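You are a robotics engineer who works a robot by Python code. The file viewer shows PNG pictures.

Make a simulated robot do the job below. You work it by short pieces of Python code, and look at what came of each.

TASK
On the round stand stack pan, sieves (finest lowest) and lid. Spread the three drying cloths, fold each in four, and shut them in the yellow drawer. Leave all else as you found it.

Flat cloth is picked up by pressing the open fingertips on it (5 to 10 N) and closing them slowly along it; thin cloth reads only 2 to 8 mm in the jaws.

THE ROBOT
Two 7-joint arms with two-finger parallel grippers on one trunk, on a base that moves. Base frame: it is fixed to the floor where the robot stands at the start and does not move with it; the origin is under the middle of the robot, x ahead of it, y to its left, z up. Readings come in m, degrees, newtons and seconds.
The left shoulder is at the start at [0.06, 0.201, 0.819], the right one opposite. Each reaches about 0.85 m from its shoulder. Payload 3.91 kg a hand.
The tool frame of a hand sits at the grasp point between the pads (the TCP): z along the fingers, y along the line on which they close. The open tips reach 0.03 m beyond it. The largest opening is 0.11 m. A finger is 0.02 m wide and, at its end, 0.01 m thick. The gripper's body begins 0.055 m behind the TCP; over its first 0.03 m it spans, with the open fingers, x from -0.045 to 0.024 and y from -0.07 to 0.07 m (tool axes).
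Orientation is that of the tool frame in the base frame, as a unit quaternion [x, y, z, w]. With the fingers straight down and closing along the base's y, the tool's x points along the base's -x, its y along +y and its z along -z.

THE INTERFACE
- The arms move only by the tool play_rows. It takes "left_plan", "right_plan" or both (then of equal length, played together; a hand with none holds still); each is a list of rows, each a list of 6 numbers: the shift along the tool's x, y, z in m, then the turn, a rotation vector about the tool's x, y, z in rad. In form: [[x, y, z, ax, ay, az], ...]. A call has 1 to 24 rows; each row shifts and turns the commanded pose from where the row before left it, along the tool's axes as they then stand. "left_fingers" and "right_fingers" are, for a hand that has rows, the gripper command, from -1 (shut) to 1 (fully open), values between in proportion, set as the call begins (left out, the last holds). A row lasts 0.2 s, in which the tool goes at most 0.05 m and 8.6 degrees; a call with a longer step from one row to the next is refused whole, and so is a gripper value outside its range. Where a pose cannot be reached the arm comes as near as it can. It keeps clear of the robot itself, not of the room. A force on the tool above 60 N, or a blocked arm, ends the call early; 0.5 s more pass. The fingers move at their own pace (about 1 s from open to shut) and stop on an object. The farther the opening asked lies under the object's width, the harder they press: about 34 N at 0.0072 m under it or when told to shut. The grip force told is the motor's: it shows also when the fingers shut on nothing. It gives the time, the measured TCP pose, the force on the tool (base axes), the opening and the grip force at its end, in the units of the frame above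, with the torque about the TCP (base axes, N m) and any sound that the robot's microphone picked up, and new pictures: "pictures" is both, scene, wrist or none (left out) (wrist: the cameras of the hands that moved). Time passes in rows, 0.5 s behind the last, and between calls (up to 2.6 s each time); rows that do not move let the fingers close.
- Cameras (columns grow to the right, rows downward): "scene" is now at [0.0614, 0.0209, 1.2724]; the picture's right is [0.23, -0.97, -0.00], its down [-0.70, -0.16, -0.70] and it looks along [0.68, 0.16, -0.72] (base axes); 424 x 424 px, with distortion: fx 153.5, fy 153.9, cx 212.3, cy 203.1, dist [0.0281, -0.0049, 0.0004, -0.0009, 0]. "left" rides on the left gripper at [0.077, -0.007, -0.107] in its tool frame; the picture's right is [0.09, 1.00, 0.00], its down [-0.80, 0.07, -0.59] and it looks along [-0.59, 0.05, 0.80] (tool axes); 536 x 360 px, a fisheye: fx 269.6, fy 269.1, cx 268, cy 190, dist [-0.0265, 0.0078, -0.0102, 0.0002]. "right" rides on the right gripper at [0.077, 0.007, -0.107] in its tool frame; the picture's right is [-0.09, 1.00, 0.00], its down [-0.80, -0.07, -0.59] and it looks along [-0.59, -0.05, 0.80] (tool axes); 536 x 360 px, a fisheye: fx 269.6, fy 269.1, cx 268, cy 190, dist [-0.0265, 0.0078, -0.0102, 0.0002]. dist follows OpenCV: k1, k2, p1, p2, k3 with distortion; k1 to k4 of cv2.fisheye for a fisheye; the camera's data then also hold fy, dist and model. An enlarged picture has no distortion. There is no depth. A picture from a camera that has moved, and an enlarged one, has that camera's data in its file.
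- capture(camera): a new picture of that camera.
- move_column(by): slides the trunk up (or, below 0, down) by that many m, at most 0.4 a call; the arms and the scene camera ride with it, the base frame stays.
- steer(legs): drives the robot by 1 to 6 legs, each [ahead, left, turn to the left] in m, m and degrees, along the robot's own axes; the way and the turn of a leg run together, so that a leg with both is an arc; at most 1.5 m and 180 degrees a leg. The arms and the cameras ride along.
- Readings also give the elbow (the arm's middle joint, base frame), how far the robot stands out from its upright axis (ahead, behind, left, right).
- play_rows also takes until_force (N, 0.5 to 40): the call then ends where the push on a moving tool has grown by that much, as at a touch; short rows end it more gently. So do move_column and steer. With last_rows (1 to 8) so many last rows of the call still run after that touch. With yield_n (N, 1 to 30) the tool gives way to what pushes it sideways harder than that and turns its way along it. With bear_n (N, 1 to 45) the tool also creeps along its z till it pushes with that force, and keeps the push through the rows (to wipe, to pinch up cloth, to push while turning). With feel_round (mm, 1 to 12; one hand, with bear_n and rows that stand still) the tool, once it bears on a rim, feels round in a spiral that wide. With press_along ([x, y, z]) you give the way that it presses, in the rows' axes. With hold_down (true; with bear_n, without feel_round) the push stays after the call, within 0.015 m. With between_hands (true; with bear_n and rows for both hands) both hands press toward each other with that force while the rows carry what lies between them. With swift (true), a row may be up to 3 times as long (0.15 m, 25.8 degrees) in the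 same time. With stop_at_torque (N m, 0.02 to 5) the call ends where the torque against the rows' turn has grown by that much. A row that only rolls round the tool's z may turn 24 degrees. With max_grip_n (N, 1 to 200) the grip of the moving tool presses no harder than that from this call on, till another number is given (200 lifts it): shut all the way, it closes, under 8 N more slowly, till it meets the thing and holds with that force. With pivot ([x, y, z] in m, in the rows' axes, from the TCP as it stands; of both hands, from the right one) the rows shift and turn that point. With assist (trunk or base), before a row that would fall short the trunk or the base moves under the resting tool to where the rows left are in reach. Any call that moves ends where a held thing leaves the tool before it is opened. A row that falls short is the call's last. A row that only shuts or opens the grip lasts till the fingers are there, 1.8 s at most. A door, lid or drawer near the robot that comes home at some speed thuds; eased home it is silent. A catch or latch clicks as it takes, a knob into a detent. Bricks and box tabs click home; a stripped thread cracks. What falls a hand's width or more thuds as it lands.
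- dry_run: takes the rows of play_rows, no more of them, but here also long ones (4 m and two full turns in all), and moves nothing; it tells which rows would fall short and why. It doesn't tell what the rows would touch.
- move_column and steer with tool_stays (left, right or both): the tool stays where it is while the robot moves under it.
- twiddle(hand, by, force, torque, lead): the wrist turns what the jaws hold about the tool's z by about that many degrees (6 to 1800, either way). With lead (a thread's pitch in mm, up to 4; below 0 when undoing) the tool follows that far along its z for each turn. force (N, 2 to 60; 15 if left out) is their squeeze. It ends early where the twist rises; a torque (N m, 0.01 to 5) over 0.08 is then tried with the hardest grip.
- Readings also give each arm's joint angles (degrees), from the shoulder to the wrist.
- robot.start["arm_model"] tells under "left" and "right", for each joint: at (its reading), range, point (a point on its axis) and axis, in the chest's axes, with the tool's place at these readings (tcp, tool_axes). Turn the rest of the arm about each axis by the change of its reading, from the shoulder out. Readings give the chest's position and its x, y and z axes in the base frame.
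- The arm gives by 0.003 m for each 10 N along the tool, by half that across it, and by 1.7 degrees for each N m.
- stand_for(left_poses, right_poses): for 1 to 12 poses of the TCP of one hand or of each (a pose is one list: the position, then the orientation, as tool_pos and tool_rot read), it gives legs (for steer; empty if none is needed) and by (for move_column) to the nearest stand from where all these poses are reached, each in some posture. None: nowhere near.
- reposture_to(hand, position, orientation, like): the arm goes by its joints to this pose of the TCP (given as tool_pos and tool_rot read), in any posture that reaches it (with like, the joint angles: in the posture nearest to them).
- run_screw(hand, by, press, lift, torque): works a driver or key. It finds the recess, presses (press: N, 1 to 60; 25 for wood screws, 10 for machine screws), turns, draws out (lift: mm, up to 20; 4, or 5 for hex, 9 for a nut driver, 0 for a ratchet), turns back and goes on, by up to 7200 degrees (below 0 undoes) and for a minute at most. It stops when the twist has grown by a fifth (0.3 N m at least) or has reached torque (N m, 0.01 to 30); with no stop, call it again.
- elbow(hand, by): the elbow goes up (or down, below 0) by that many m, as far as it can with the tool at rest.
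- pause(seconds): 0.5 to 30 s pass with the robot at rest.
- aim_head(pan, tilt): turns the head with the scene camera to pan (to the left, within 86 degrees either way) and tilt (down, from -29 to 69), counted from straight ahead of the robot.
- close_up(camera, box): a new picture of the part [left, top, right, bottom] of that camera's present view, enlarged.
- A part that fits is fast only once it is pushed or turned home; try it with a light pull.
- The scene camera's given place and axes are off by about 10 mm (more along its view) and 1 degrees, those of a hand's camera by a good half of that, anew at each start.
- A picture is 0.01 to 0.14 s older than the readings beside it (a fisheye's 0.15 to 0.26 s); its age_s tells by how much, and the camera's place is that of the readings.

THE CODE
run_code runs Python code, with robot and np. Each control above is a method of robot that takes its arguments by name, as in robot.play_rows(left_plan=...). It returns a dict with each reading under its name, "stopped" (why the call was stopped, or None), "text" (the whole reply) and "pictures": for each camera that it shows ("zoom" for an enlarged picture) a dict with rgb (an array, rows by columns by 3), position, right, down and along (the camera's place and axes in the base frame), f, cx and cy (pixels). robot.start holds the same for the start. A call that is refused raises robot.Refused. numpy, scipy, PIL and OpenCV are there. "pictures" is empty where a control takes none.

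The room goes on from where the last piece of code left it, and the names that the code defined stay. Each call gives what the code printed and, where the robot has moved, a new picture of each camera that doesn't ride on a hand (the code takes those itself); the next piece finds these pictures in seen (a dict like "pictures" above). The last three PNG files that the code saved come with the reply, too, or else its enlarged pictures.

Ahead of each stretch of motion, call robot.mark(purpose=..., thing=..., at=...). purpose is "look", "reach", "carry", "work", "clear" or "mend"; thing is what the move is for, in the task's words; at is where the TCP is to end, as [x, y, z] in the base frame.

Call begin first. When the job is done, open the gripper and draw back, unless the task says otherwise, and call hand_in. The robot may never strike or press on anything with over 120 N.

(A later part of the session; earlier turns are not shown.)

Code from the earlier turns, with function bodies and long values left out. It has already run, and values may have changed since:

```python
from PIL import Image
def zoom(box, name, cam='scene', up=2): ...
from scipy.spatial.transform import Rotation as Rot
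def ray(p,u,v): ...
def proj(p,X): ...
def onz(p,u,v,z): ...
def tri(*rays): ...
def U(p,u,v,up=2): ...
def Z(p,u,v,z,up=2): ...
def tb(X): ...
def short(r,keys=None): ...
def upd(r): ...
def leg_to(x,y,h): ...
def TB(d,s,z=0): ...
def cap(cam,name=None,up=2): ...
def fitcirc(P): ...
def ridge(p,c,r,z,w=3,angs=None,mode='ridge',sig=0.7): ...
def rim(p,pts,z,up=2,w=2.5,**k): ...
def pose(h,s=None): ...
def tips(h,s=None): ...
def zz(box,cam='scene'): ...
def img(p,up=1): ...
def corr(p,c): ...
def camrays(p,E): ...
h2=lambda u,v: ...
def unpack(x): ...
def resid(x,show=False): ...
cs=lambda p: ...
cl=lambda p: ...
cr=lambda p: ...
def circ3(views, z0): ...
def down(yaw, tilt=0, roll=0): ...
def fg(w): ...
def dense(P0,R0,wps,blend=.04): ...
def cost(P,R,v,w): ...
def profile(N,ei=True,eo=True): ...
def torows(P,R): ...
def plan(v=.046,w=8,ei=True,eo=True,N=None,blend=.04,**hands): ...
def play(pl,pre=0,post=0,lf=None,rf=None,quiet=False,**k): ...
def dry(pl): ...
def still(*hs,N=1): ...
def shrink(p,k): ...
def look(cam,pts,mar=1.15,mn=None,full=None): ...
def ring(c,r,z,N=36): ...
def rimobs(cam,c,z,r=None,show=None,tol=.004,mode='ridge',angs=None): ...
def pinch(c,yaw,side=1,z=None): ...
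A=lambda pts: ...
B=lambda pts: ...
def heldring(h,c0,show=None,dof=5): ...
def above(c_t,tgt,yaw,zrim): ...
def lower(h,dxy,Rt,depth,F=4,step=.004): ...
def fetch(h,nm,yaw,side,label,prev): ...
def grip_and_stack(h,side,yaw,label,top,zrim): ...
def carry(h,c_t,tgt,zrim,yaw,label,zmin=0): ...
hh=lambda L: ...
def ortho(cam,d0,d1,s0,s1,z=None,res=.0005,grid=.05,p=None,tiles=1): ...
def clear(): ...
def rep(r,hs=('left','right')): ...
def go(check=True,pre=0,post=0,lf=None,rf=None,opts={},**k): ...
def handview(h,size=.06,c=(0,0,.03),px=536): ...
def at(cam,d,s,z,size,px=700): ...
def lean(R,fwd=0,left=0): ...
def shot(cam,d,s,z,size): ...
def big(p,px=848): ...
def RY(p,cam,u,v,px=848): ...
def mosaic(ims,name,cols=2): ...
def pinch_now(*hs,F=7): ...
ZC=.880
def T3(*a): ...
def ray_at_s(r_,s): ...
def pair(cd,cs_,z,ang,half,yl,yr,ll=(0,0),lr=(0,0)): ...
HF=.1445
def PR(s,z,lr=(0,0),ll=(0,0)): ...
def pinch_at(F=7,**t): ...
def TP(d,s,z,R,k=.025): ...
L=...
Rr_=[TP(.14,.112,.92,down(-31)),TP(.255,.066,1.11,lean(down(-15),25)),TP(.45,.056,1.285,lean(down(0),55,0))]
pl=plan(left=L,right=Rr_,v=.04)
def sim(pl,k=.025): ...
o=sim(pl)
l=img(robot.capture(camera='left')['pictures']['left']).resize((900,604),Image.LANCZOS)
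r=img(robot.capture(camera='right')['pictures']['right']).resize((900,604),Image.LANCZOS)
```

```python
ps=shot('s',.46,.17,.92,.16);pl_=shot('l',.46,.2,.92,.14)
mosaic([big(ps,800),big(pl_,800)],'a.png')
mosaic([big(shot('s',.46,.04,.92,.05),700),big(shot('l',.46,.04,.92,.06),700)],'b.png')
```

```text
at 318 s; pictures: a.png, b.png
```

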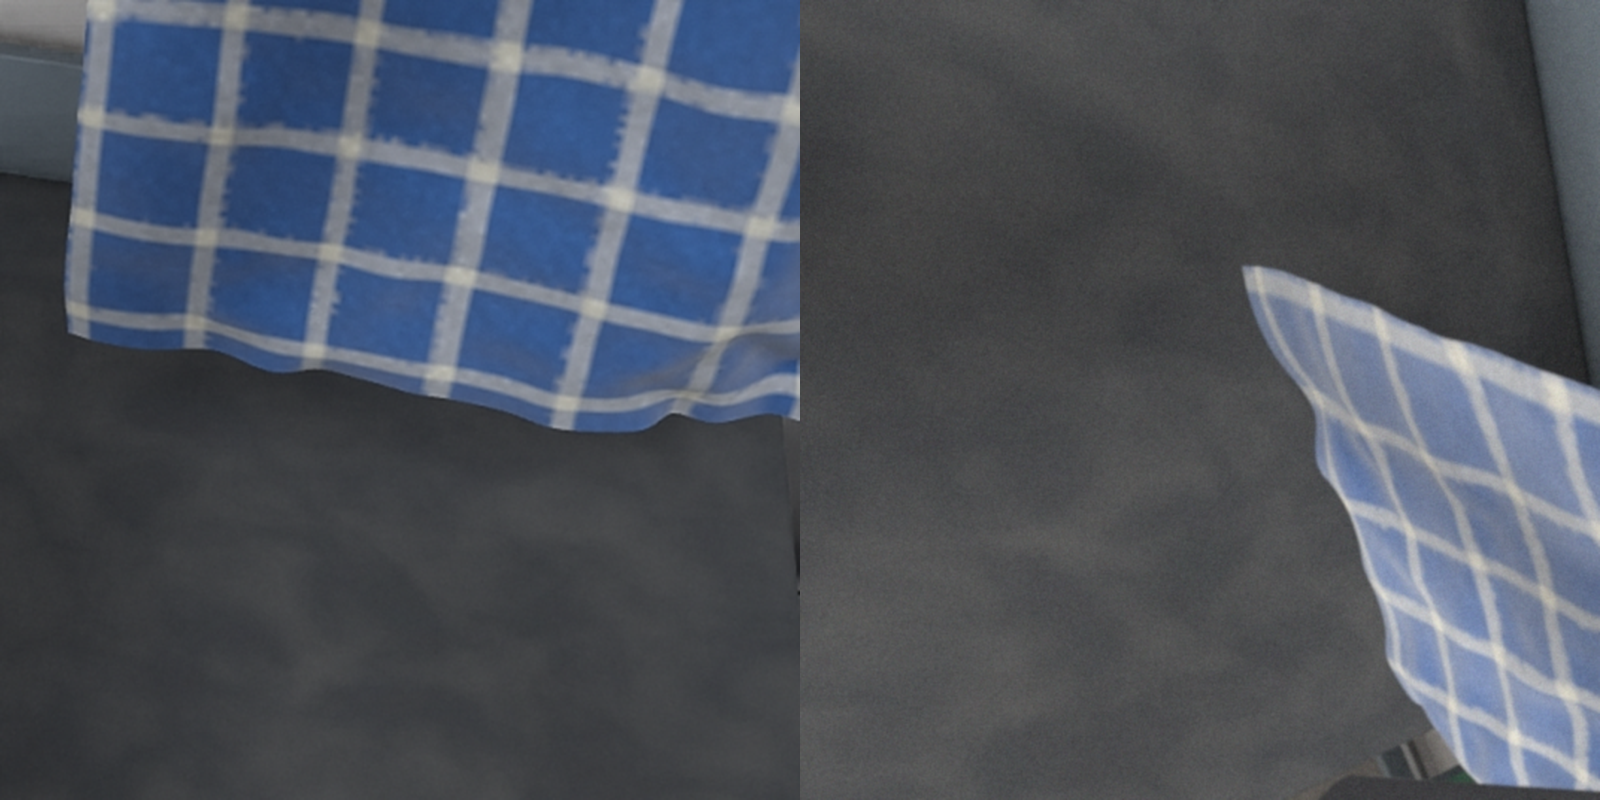

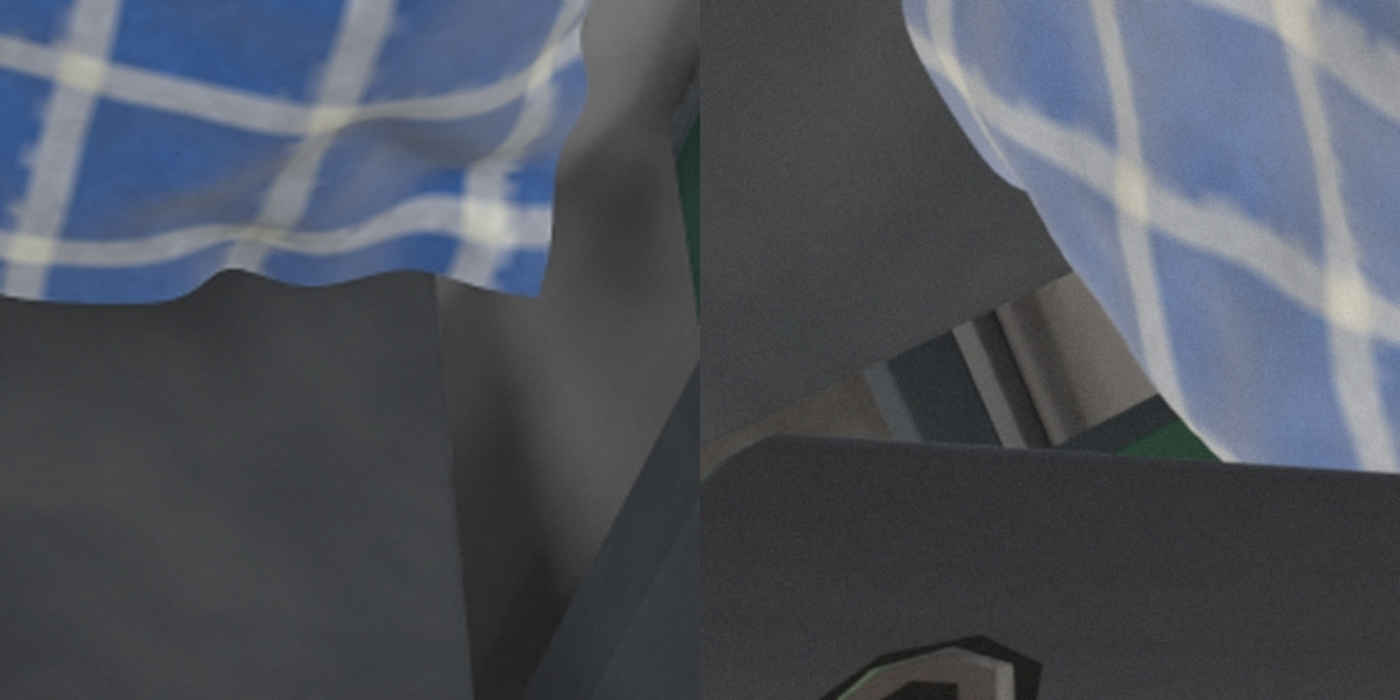

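```python
T3((ps,'s',68,333),(pl_,'l',442,266));T3((ps,'s',197,324),(pl_,'l',527,402));T3((ps,'s',315,352),(pl_,'l',552,508));T3((ps,'s',440,375),(pl_,'l',590,603));T3((ps,'s',565,403),(pl_,'l',607,688))
T3((ps,'s',80,217),(pl_,'l',517,295));T3((ps,'s',330,254),(pl_,'l',605,535))
p=shot('s',.46,.04,.92,.05);o_,v_=RY(p,'s',541,295,700)
for z in(.88,.9,.92):print(tb(o_+v_*(z-o_[2])/v_[2]))
```

```text
[0.4609 0.306  0.9258] [0.0007, 0.0007]
[0.468  0.2539 0.9363] [0.0004, 0.0004]
[0.461  0.2059 0.9381] [0.0007, 0.0007]
[0.4594 0.1556 0.9397] [0.0026, 0.0026]
[0.4499 0.1086 0.9451] [0.0032, 0.0032]
[0.4624 0.3061 0.9871] [0.0006, 0.0006]
[0.4619 0.2088 0.9883] [0.0, 0.0]
[ 0.5284 -0.0162  0.88  ]
[ 0.5066 -0.0081  0.9   ]
[0.4847 0.     0.92  ]
at 318 s; pictures: 901_zoom.png
```

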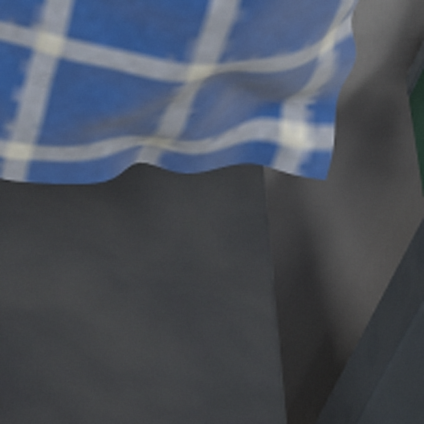

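```python
robot.mark(purpose='work',thing='spread the blue drying cloth',at=list(map(float,TB(.065,.323,ZC+.008))))
wp=[(.462,1.245,52,0,0),(.445,1.207,46,0,.003),(.41,1.168,40,-.003,.008),(.32,1.09,28,-.014,.02),(.2,.985,14,-.028,.018),(.115,.91,3,-.036,.008),(.065,.863,0,-.04,0)]
L=[TP(d,.323,z,lean(down(-90),a)) for d,z,a,dd,dz in wp];Rr_=[TP(d+dd,.071,z+dz,lean(down(0),a)) for d,z,a,dd,dz in wp]
go(left=L,right=Rr_,v=.032,blend=.02,post=1)
mosaic([ortho('s',-.03,.48,-.05,.40,res=.0006),big(robot.capture(camera='scene')['pictures']['scene'],848)],'a.png')
mosaic([handview('left',.07,px=700),handview('right',.07,px=700)],'b.png')
```

```text
t 323.5 stopped: None
   left tb [0.0676 0.3248 0.8866] gap 0.0024 F [0.3, -0.5, 0.1] T [0.03, 0.03, 0.0] j [-9.3, 34.4, 16.1, 129.0, -50.1, 37.2, -21.2]
   right tb [0.026  0.0698 0.8878] gap 0.0027 F [0.0, 0.4, 0.5] T [-0.03, 0.0, -0.03] j [-53.4, 32.5, -47.2, 140.4, 9.6, 20.2, 1.3]
   left elbow [-0.0048  0.4996  1.341 ] axis-to-stack 0.514
at 323 s; pictures: scene, a.png, b.png
```

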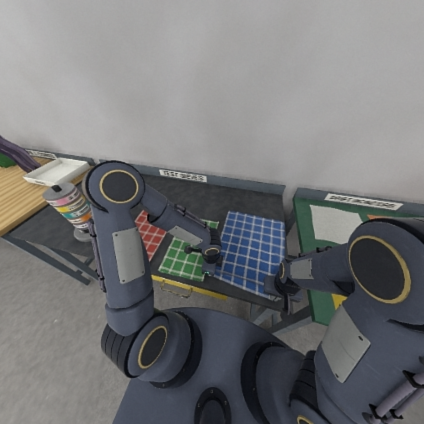

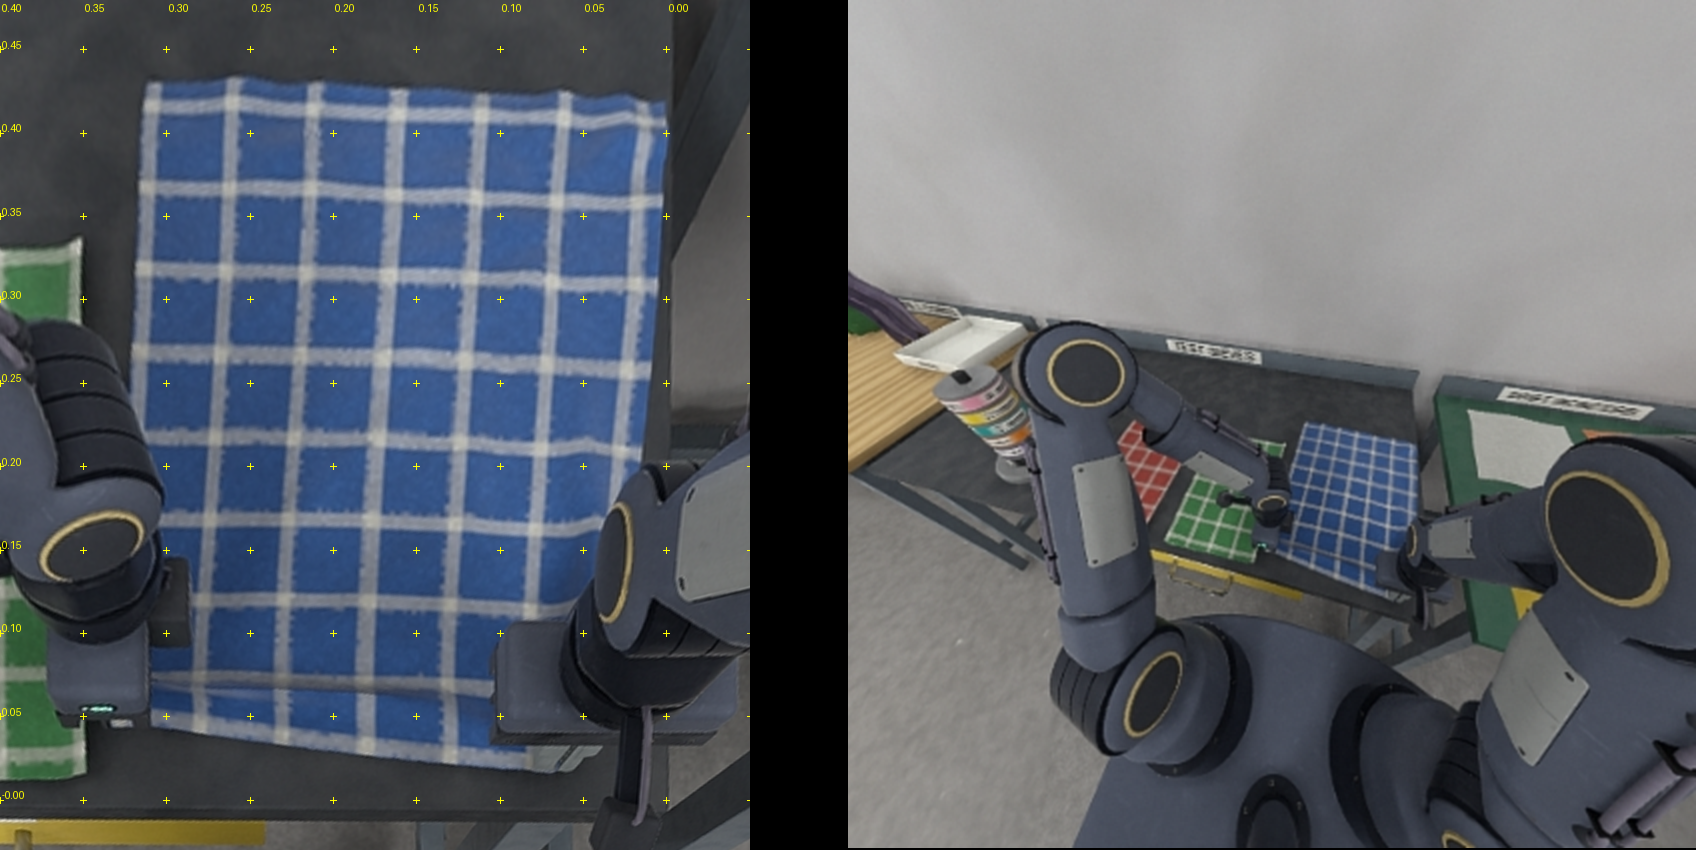

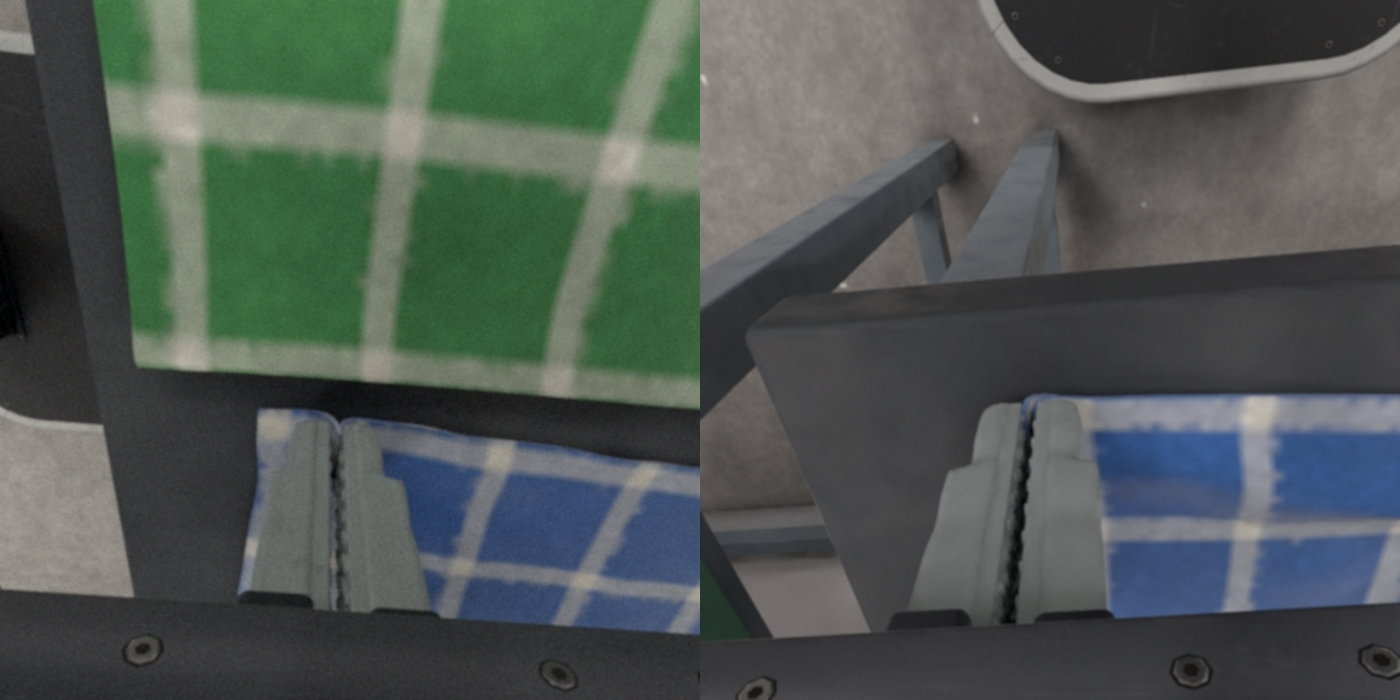

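```python
mosaic([big(shot('s',.026,.06,.86,.035),700),handview('right',.025,px=700)],'a.png')
```

```text
at 323 s; pictures: a.png
```

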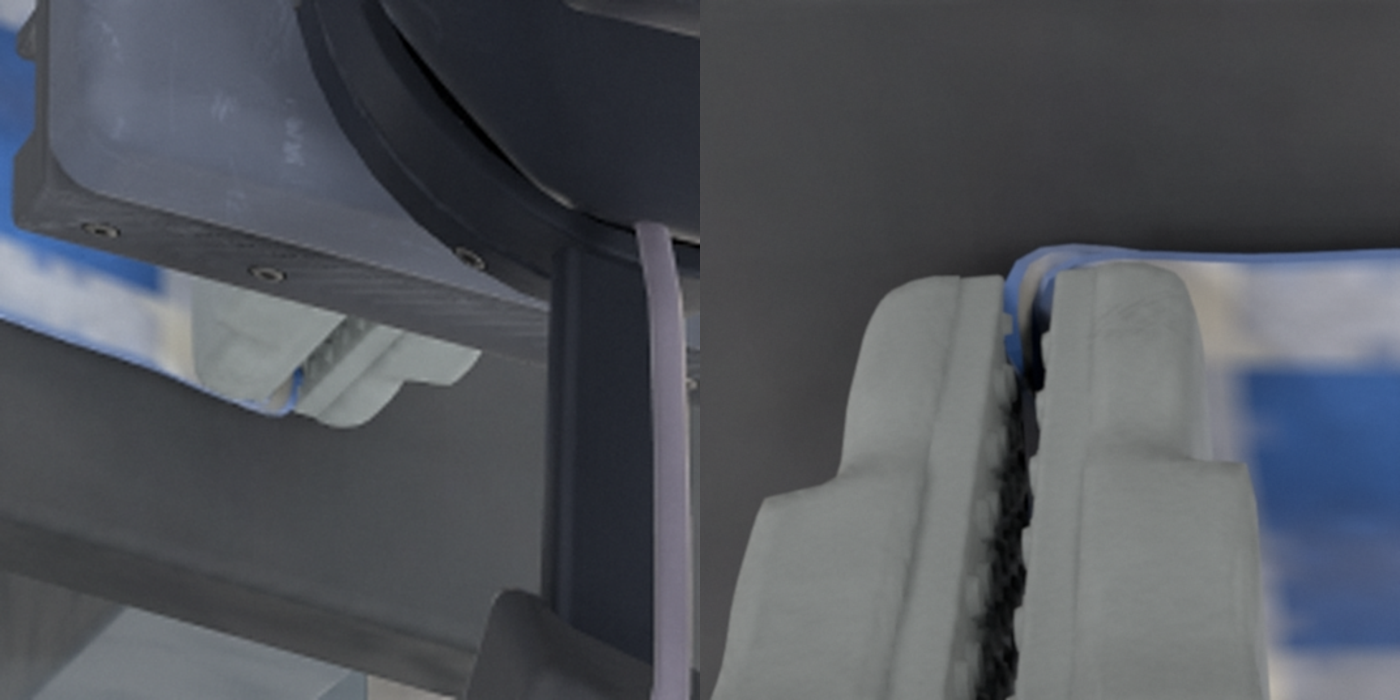

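```python
robot.mark(purpose='clear',thing='blue drying cloth',at=list(map(float,TB(.05,.325,.93))))
def rows_from(h,pts):
    P,R=pose(h);Ps=[P]+[p for p,_ in pts];Rs=Rot.concatenate([R]+[r for _,r in pts]);return torows(np.array(Ps),Rs)
RLf=down(-90);RRf=down(0)
pl={'left_plan':rows_from('left',[(TB(.06,.3248,.887),RLf),(TB(.051,.3248,.887),RLf),(TB(.05,.3248,.889),RLf),(TB(.05,.3248,.91),RLf),(TB(.055,.3248,.93),RLf)]),
    'right_plan':rows_from('right',[(TB(.026,.07,.888),RRf),(TB(.026,.07,.888),RRf),(TB(.028,.072,.897),RRf),(TB(.031,.074,.91),RRf),(TB(.033,.075,.918),RRf)])}
play(pl,lf=.044)
mosaic([big(shot('s',.03,.07,.88,.05),600),handview('right',.04,px=600),handview('left',.07,c=(0,0,.06),px=600)],'a.png',3)
```

```text
t 324.9 stopped: None
   left tb [0.0549 0.3242 0.9301] gap 0.0437 F [0.4, 0.2, 0.4] T [-0.03, 0.06, 0.0] j [-7.9, 26.3, 22.1, 129.5, -40.6, 44.2, -27.3]
   right tb [0.0331 0.0743 0.9176] gap 0.0027 F [-0.1, 0.5, -0.1] T [-0.04, 0.0, -0.02] j [-62.5, 28.3, -54.5, 137.9, 5.8, 28.8, 5.8]
   left elbow [-0.0439  0.5169  1.36  ] axis-to-stack 0.518
at 325 s; pictures: scene, a.png
```

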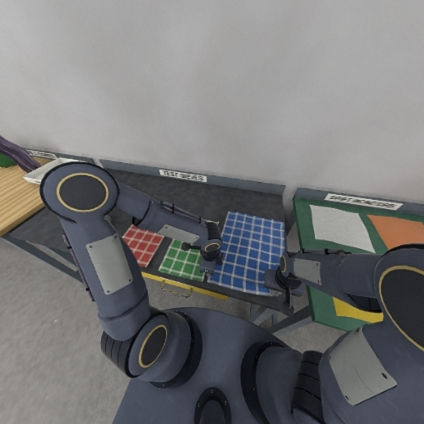

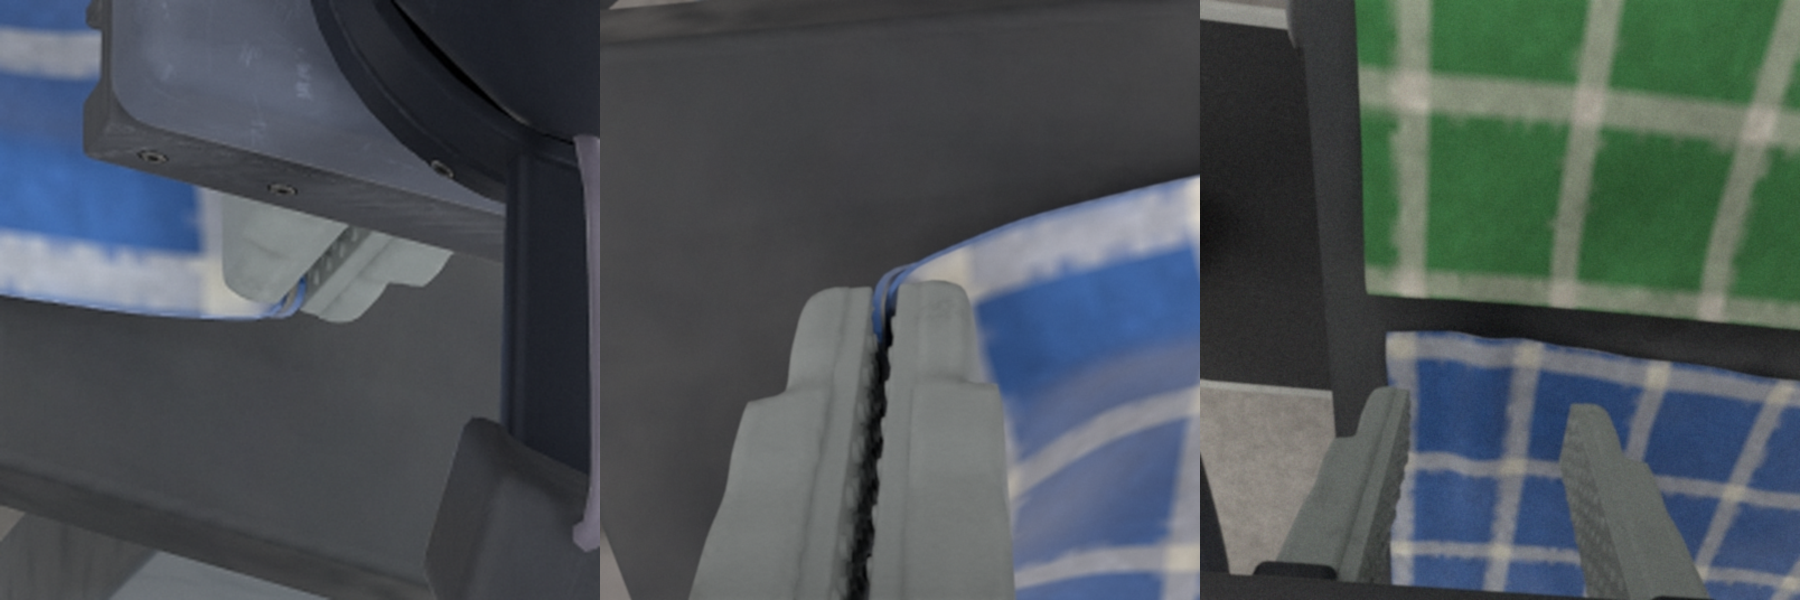

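```python
robot.mark(purpose='clear',thing='blue drying cloth',at=list(map(float,TB(.03,.058,.93))))
pl={'right_plan':rows_from('right',[(TB(.029,.068,.917),RRf),(TB(.027,.06,.917),RRf),(TB(.027,.058,.925),RRf)])}
play(pl,rf=.044)
mosaic([ortho('r',-.01,.2,-.01,.2,res=.0003),handview('right',.06,c=(0,0,.06),px=700)],'a.png')
```

```text
t 325.9 stopped: None
   right tb [0.0263 0.0582 0.9248] gap 0.0435 F [0.4, -0.4, 0.1] T [0.06, 0.05, 0.01] j [-64.0, 24.2, -59.0, 139.5, 2.1, 29.8, 5.1]
at 326 s; pictures: scene, a.png
```

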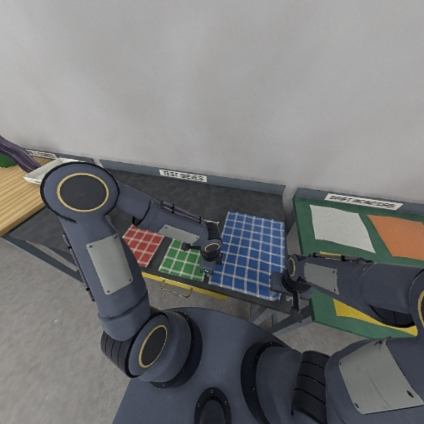

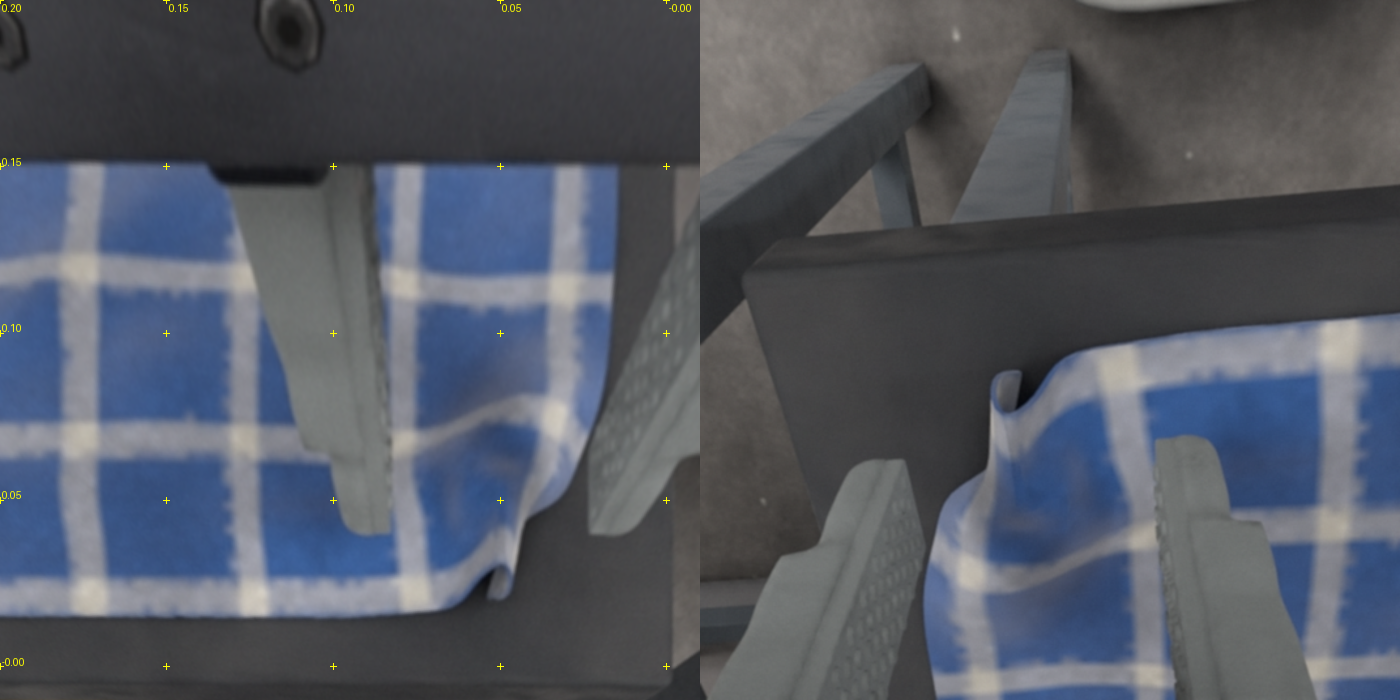

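```python
robot.mark(purpose='reach',thing='blue drying cloth',at=list(map(float,TB(.223,.311,ZC))))
go(left=[(TB(.19,.313,.935),down(-91)),(TB(.223,.311,ZC+.008),down(-91.5))],right=[(TB(.17,.03,.94),down(75)),(TB(.215,.025,ZC+.008),down(88.5))],blend=.03,post=1)
mosaic([ortho('s',-.03,.48,-.05,.40,res=.0006),big(robot.capture(camera='scene')['pictures']['scene'],848)],'a.png')
mosaic([ortho('l',.13,.31,.25,.40,res=.00025,grid=.01*2),ortho('r',.13,.31,-.06,.09,res=.00025,grid=.02)],'b.png')
```

```text
t 329.1 stopped: None
   left tb [0.2234 0.3112 0.8887] gap 0.0437 F [0.1, -0.1, 0.2] T [0.01, 0.03, 0.0] j [-3.2, 48.1, 19.1, 96.9, -44.1, 52.4, -42.3]
   right tb [0.2156 0.0249 0.8882] gap 0.0435 F [0.0, 0.3, 0.0] T [-0.02, 0.01, 0.01] j [-17.8, 39.9, -23.3, 103.0, -8.4, 39.4, -82.4]
   left elbow [0.0585 0.4975 1.285 ] axis-to-stack 0.482
at 329 s; pictures: scene, a.png, b.png
```

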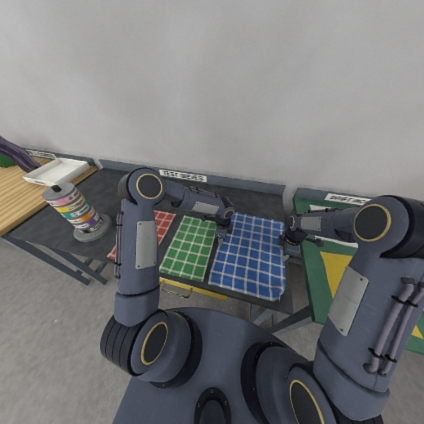

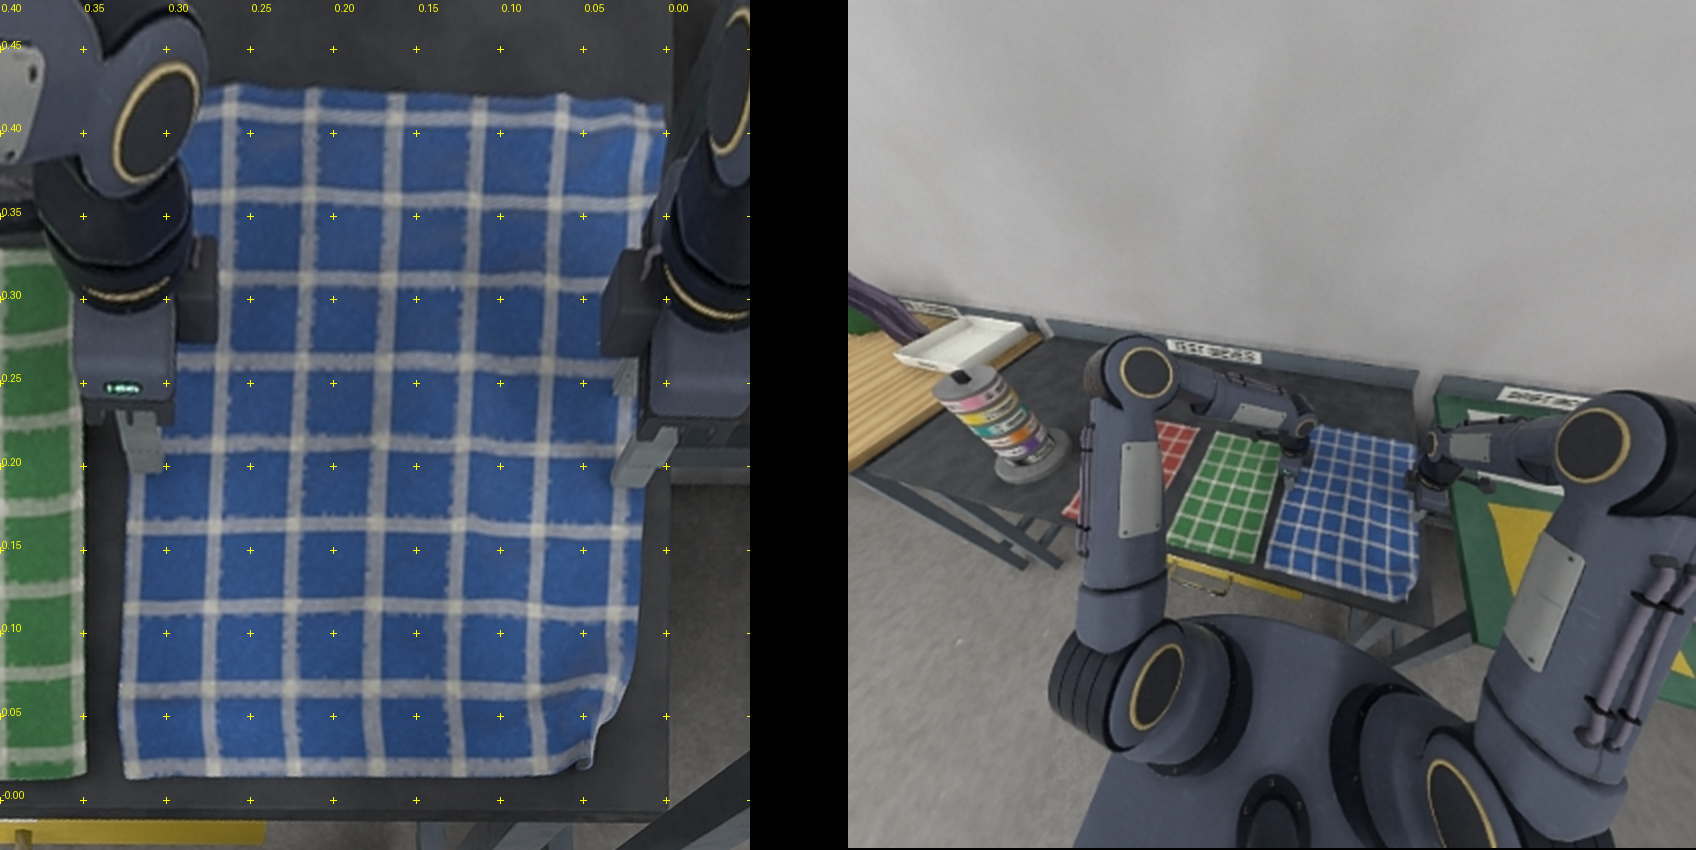

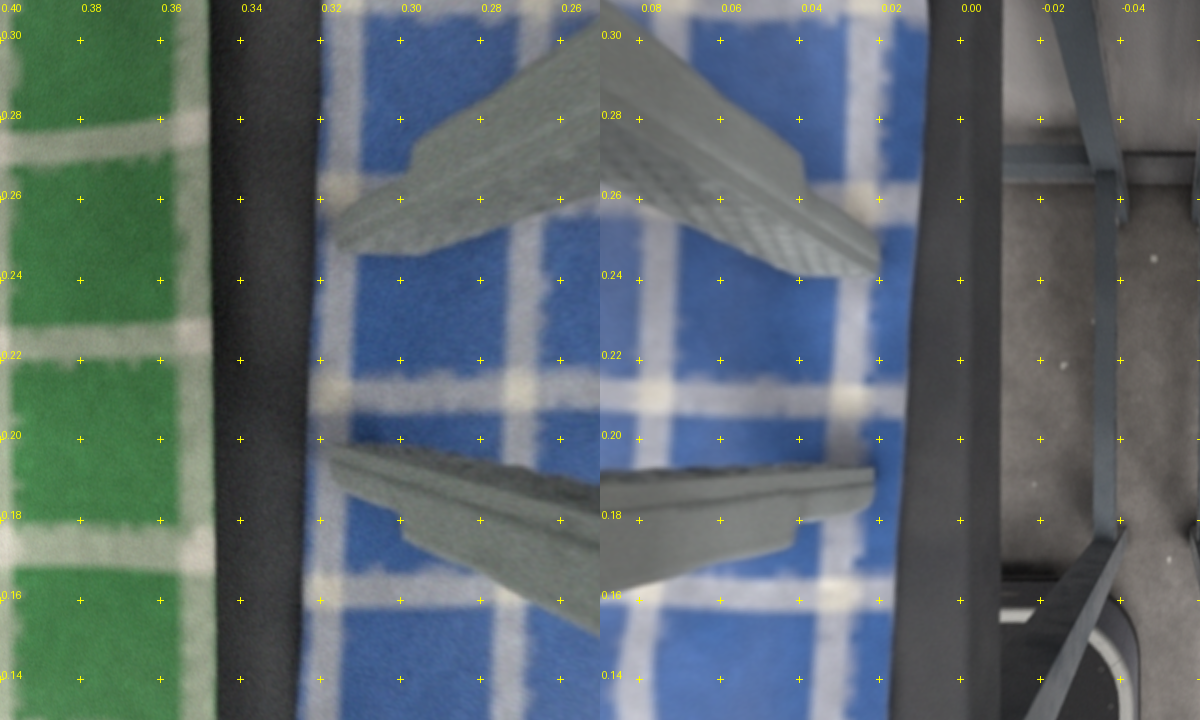

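```python
pinch_at(F=7,left=(.219,.312),right=(.2175,.025))
mosaic([handview('left',.06,px=600),handview('right',.06,px=600)],'a.png')
```

```text
touch z [0.881, 0.8814] [[0.2, 0.4, 4.4], [0.1, 0.7, 5.9]] None
t 335.6 stopped: None
   left tb [0.2191 0.3115 0.8809] gap 0.0027 F [0.0, 0.3, 6.9] T [-0.06, 0.07, -0.01] j [-3.3, 48.6, 18.4, 98.0, -44.9, 50.8, -41.4]
   right tb [0.2173 0.0253 0.8814] gap 0.0035 F [-0.5, 0.6, 7.0] T [-0.06, 0.06, 0.01] j [-17.1, 41.1, -22.9, 102.4, -8.4, 38.8, -82.5]
   left elbow [0.06   0.4958 1.284 ] axis-to-stack 0.483
at 336 s; pictures: scene, a.png
```

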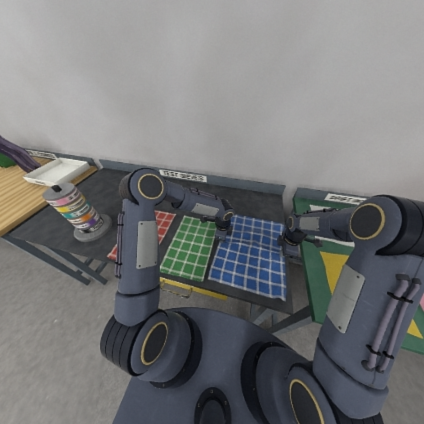

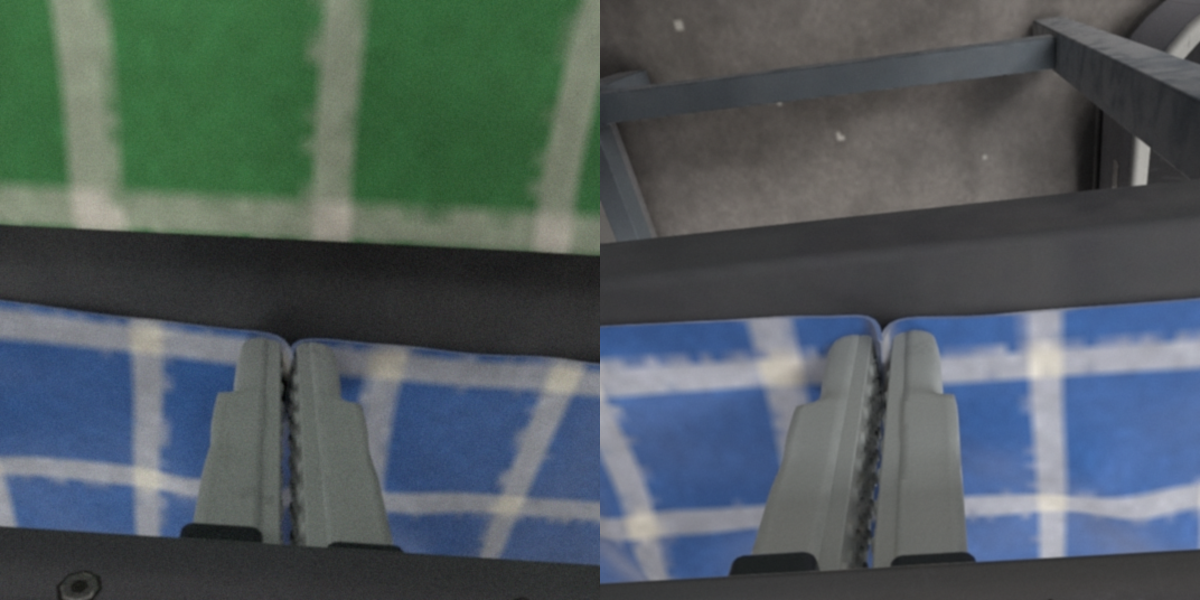

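```python
W=[pair(.218,.1685,.93,0,.1435,-91.5,88.5),pair(.218,.1685,1.07,0,.1438,-91,89),pair(.21,.19,1.11,15,.144,-90,90)]
for a,cd,cs_ in((35,.2,.235),(55,.19,.28),(75,.18,.32)):W.append(pair(cd,cs_,1.11,a,HF,-90,90))
W.append(PR(.345,1.10))
pl=plan(left=[w[0] for w in W],right=[w[1] for w in W],v=.04,blend=.02);dry(pl);o=sim(pl);print(np.linalg.norm(o['left']-o['right'],axis=1).round(3))
W2=[PR(.345+a,z) for a,z in((-.015,1.078),(-.043,1.047),(-.145,.985),(-.243,.888))]
def dry_wp(**hands):
    d=robot.dry_run(**{h+'_plan':rows_from(h,w) for h,w in hands.items()});print(d['text'])
dry_wp(left=[w[0] for w in W+W2],right=[w[1] for w in W+W2])
```

```text
dry 18 every row is in reach
[0.287 0.287 0.287 0.287 0.287 0.285 0.285 0.284 0.284 0.285 0.284 0.285 0.285 0.285 0.286 0.287 0.288 0.289]
every row is in reach
at 336 s; pictures: scene
```

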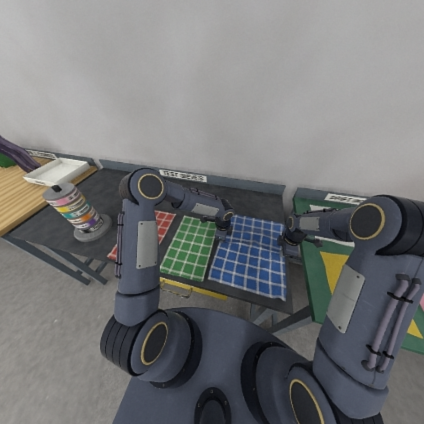

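```python
W[-1]=PR(.33,1.10);W[-2]=pair(.18,.308,1.11,75,HF,-90,90);W[-3]=pair(.19,.273,1.11,55,HF,-90,90)
robot.mark(purpose='work',thing='fold the blue drying cloth',at=list(map(float,W[-1][0][0])))
go(left=[w[0] for w in W],right=[w[1] for w in W],v=.036,w=7,blend=.02,post=2)
l=img(robot.capture(camera='left')['pictures']['left']).resize((900,604),Image.LANCZOS);r=img(robot.capture(camera='right')['pictures']['right']).resize((900,604),Image.LANCZOS)
mosaic([l,r],'b.png');mosaic([big(shot('s',.17,.33,.98,.2),800),big(shot('r',.17,.33,.93,.14),800)],'a.png')
```

```text
t 340.9 stopped: None
   left tb [0.0279 0.3316 1.0972] gap 0.0027 F [0.4, -0.3, 0.1] T [0.03, 0.05, -0.02] j [-14.5, 1.6, 24.9, 117.8, -16.7, 74.5, 45.5]
   right tb [0.3161 0.3299 1.0987] gap 0.0024 F [-0.2, 0.4, 0.0] T [-0.05, 0.0, -0.03] j [-35.3, 66.6, 0.6, 25.9, -16.9, 99.0, -144.8]
   left elbow [-0.1837  0.5458  1.386 ] axis-to-stack 0.557
at 342 s; pictures: scene, b.png, a.png
```

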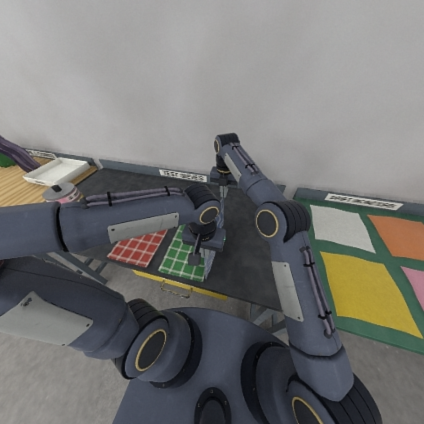

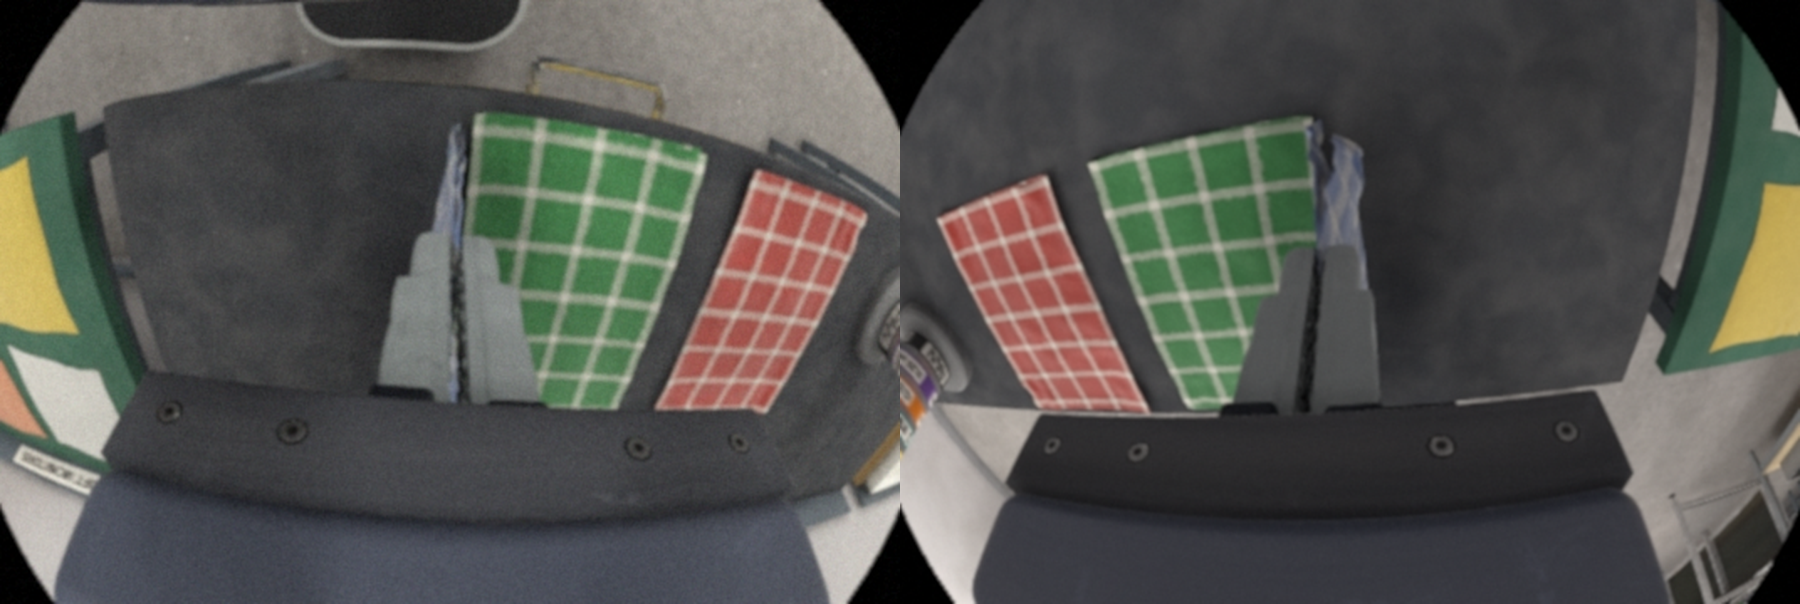

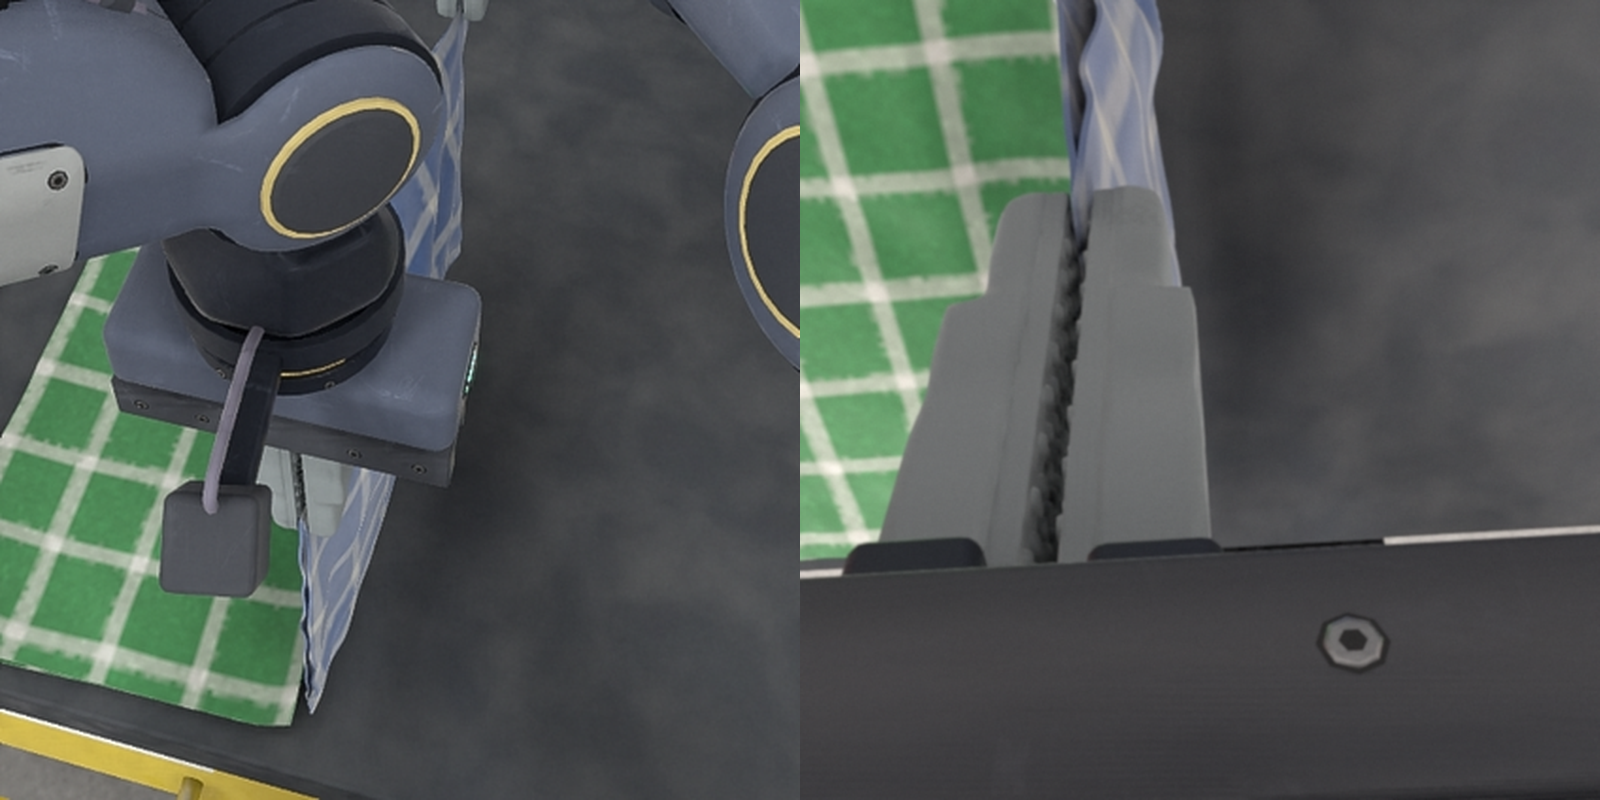

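```python
pr=shot('r',.31,.325,.89,.05);ps=shot('s',.31,.325,.89,.06);pl_=shot('l',.03,.33,.89,.05)
mosaic([big(pr,600),big(ps,600),big(pl_,600)],'a.png',3)
```

```text
at 342 s; pictures: a.png
```

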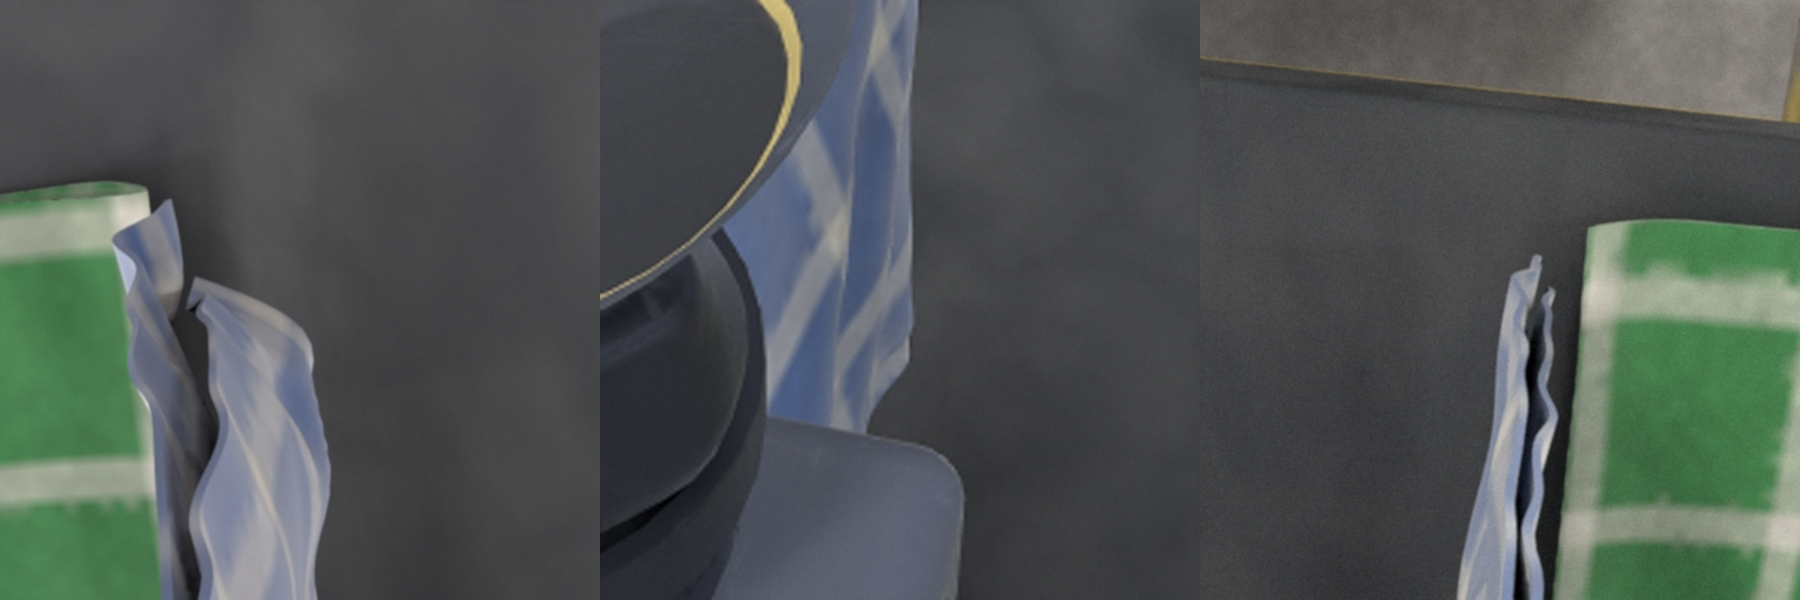

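```python
W2=[PR(.33+a,z) for a,z in((-.015,1.078),(-.043,1.047),(-.145,.985),(-.243,.888))]
robot.mark(purpose='work',thing='fold the blue drying cloth',at=list(map(float,W2[-1][0][0])))
go(left=[w[0] for w in W2],right=[w[1] for w in W2],v=.03,blend=.02,post=1)
mosaic([ortho('s',-.03,.40,-.0,.40,res=.0005),big(robot.capture(camera='scene')['pictures']['scene'],848)],'a.png')
l=img(robot.capture(camera='left')['pictures']['left']).resize((900,604),Image.LANCZOS);r=img(robot.capture(camera='right')['pictures']['right']).resize((900,604),Image.LANCZOS)
mosaic([l,r],'b.png')
```

```text
t 345.6 stopped: None
   left tb [0.0272 0.0863 0.8893] gap 0.0027 F [0.3, 0.3, 0.9] T [-0.05, 0.03, -0.02] j [-42.6, 57.0, 18.8, 102.2, -38.3, 47.0, 88.1]
   right tb [0.3197 0.0867 0.8889] gap 0.0024 F [0.0, 0.0, 0.8] T [-0.01, 0.0, -0.03] j [-9.5, 53.2, -4.2, 76.1, -20.5, 54.7, -160.8]
   left elbow [0.0162 0.3155 1.308 ] axis-to-stack 0.602
at 346 s; pictures: scene, a.png, b.png
```

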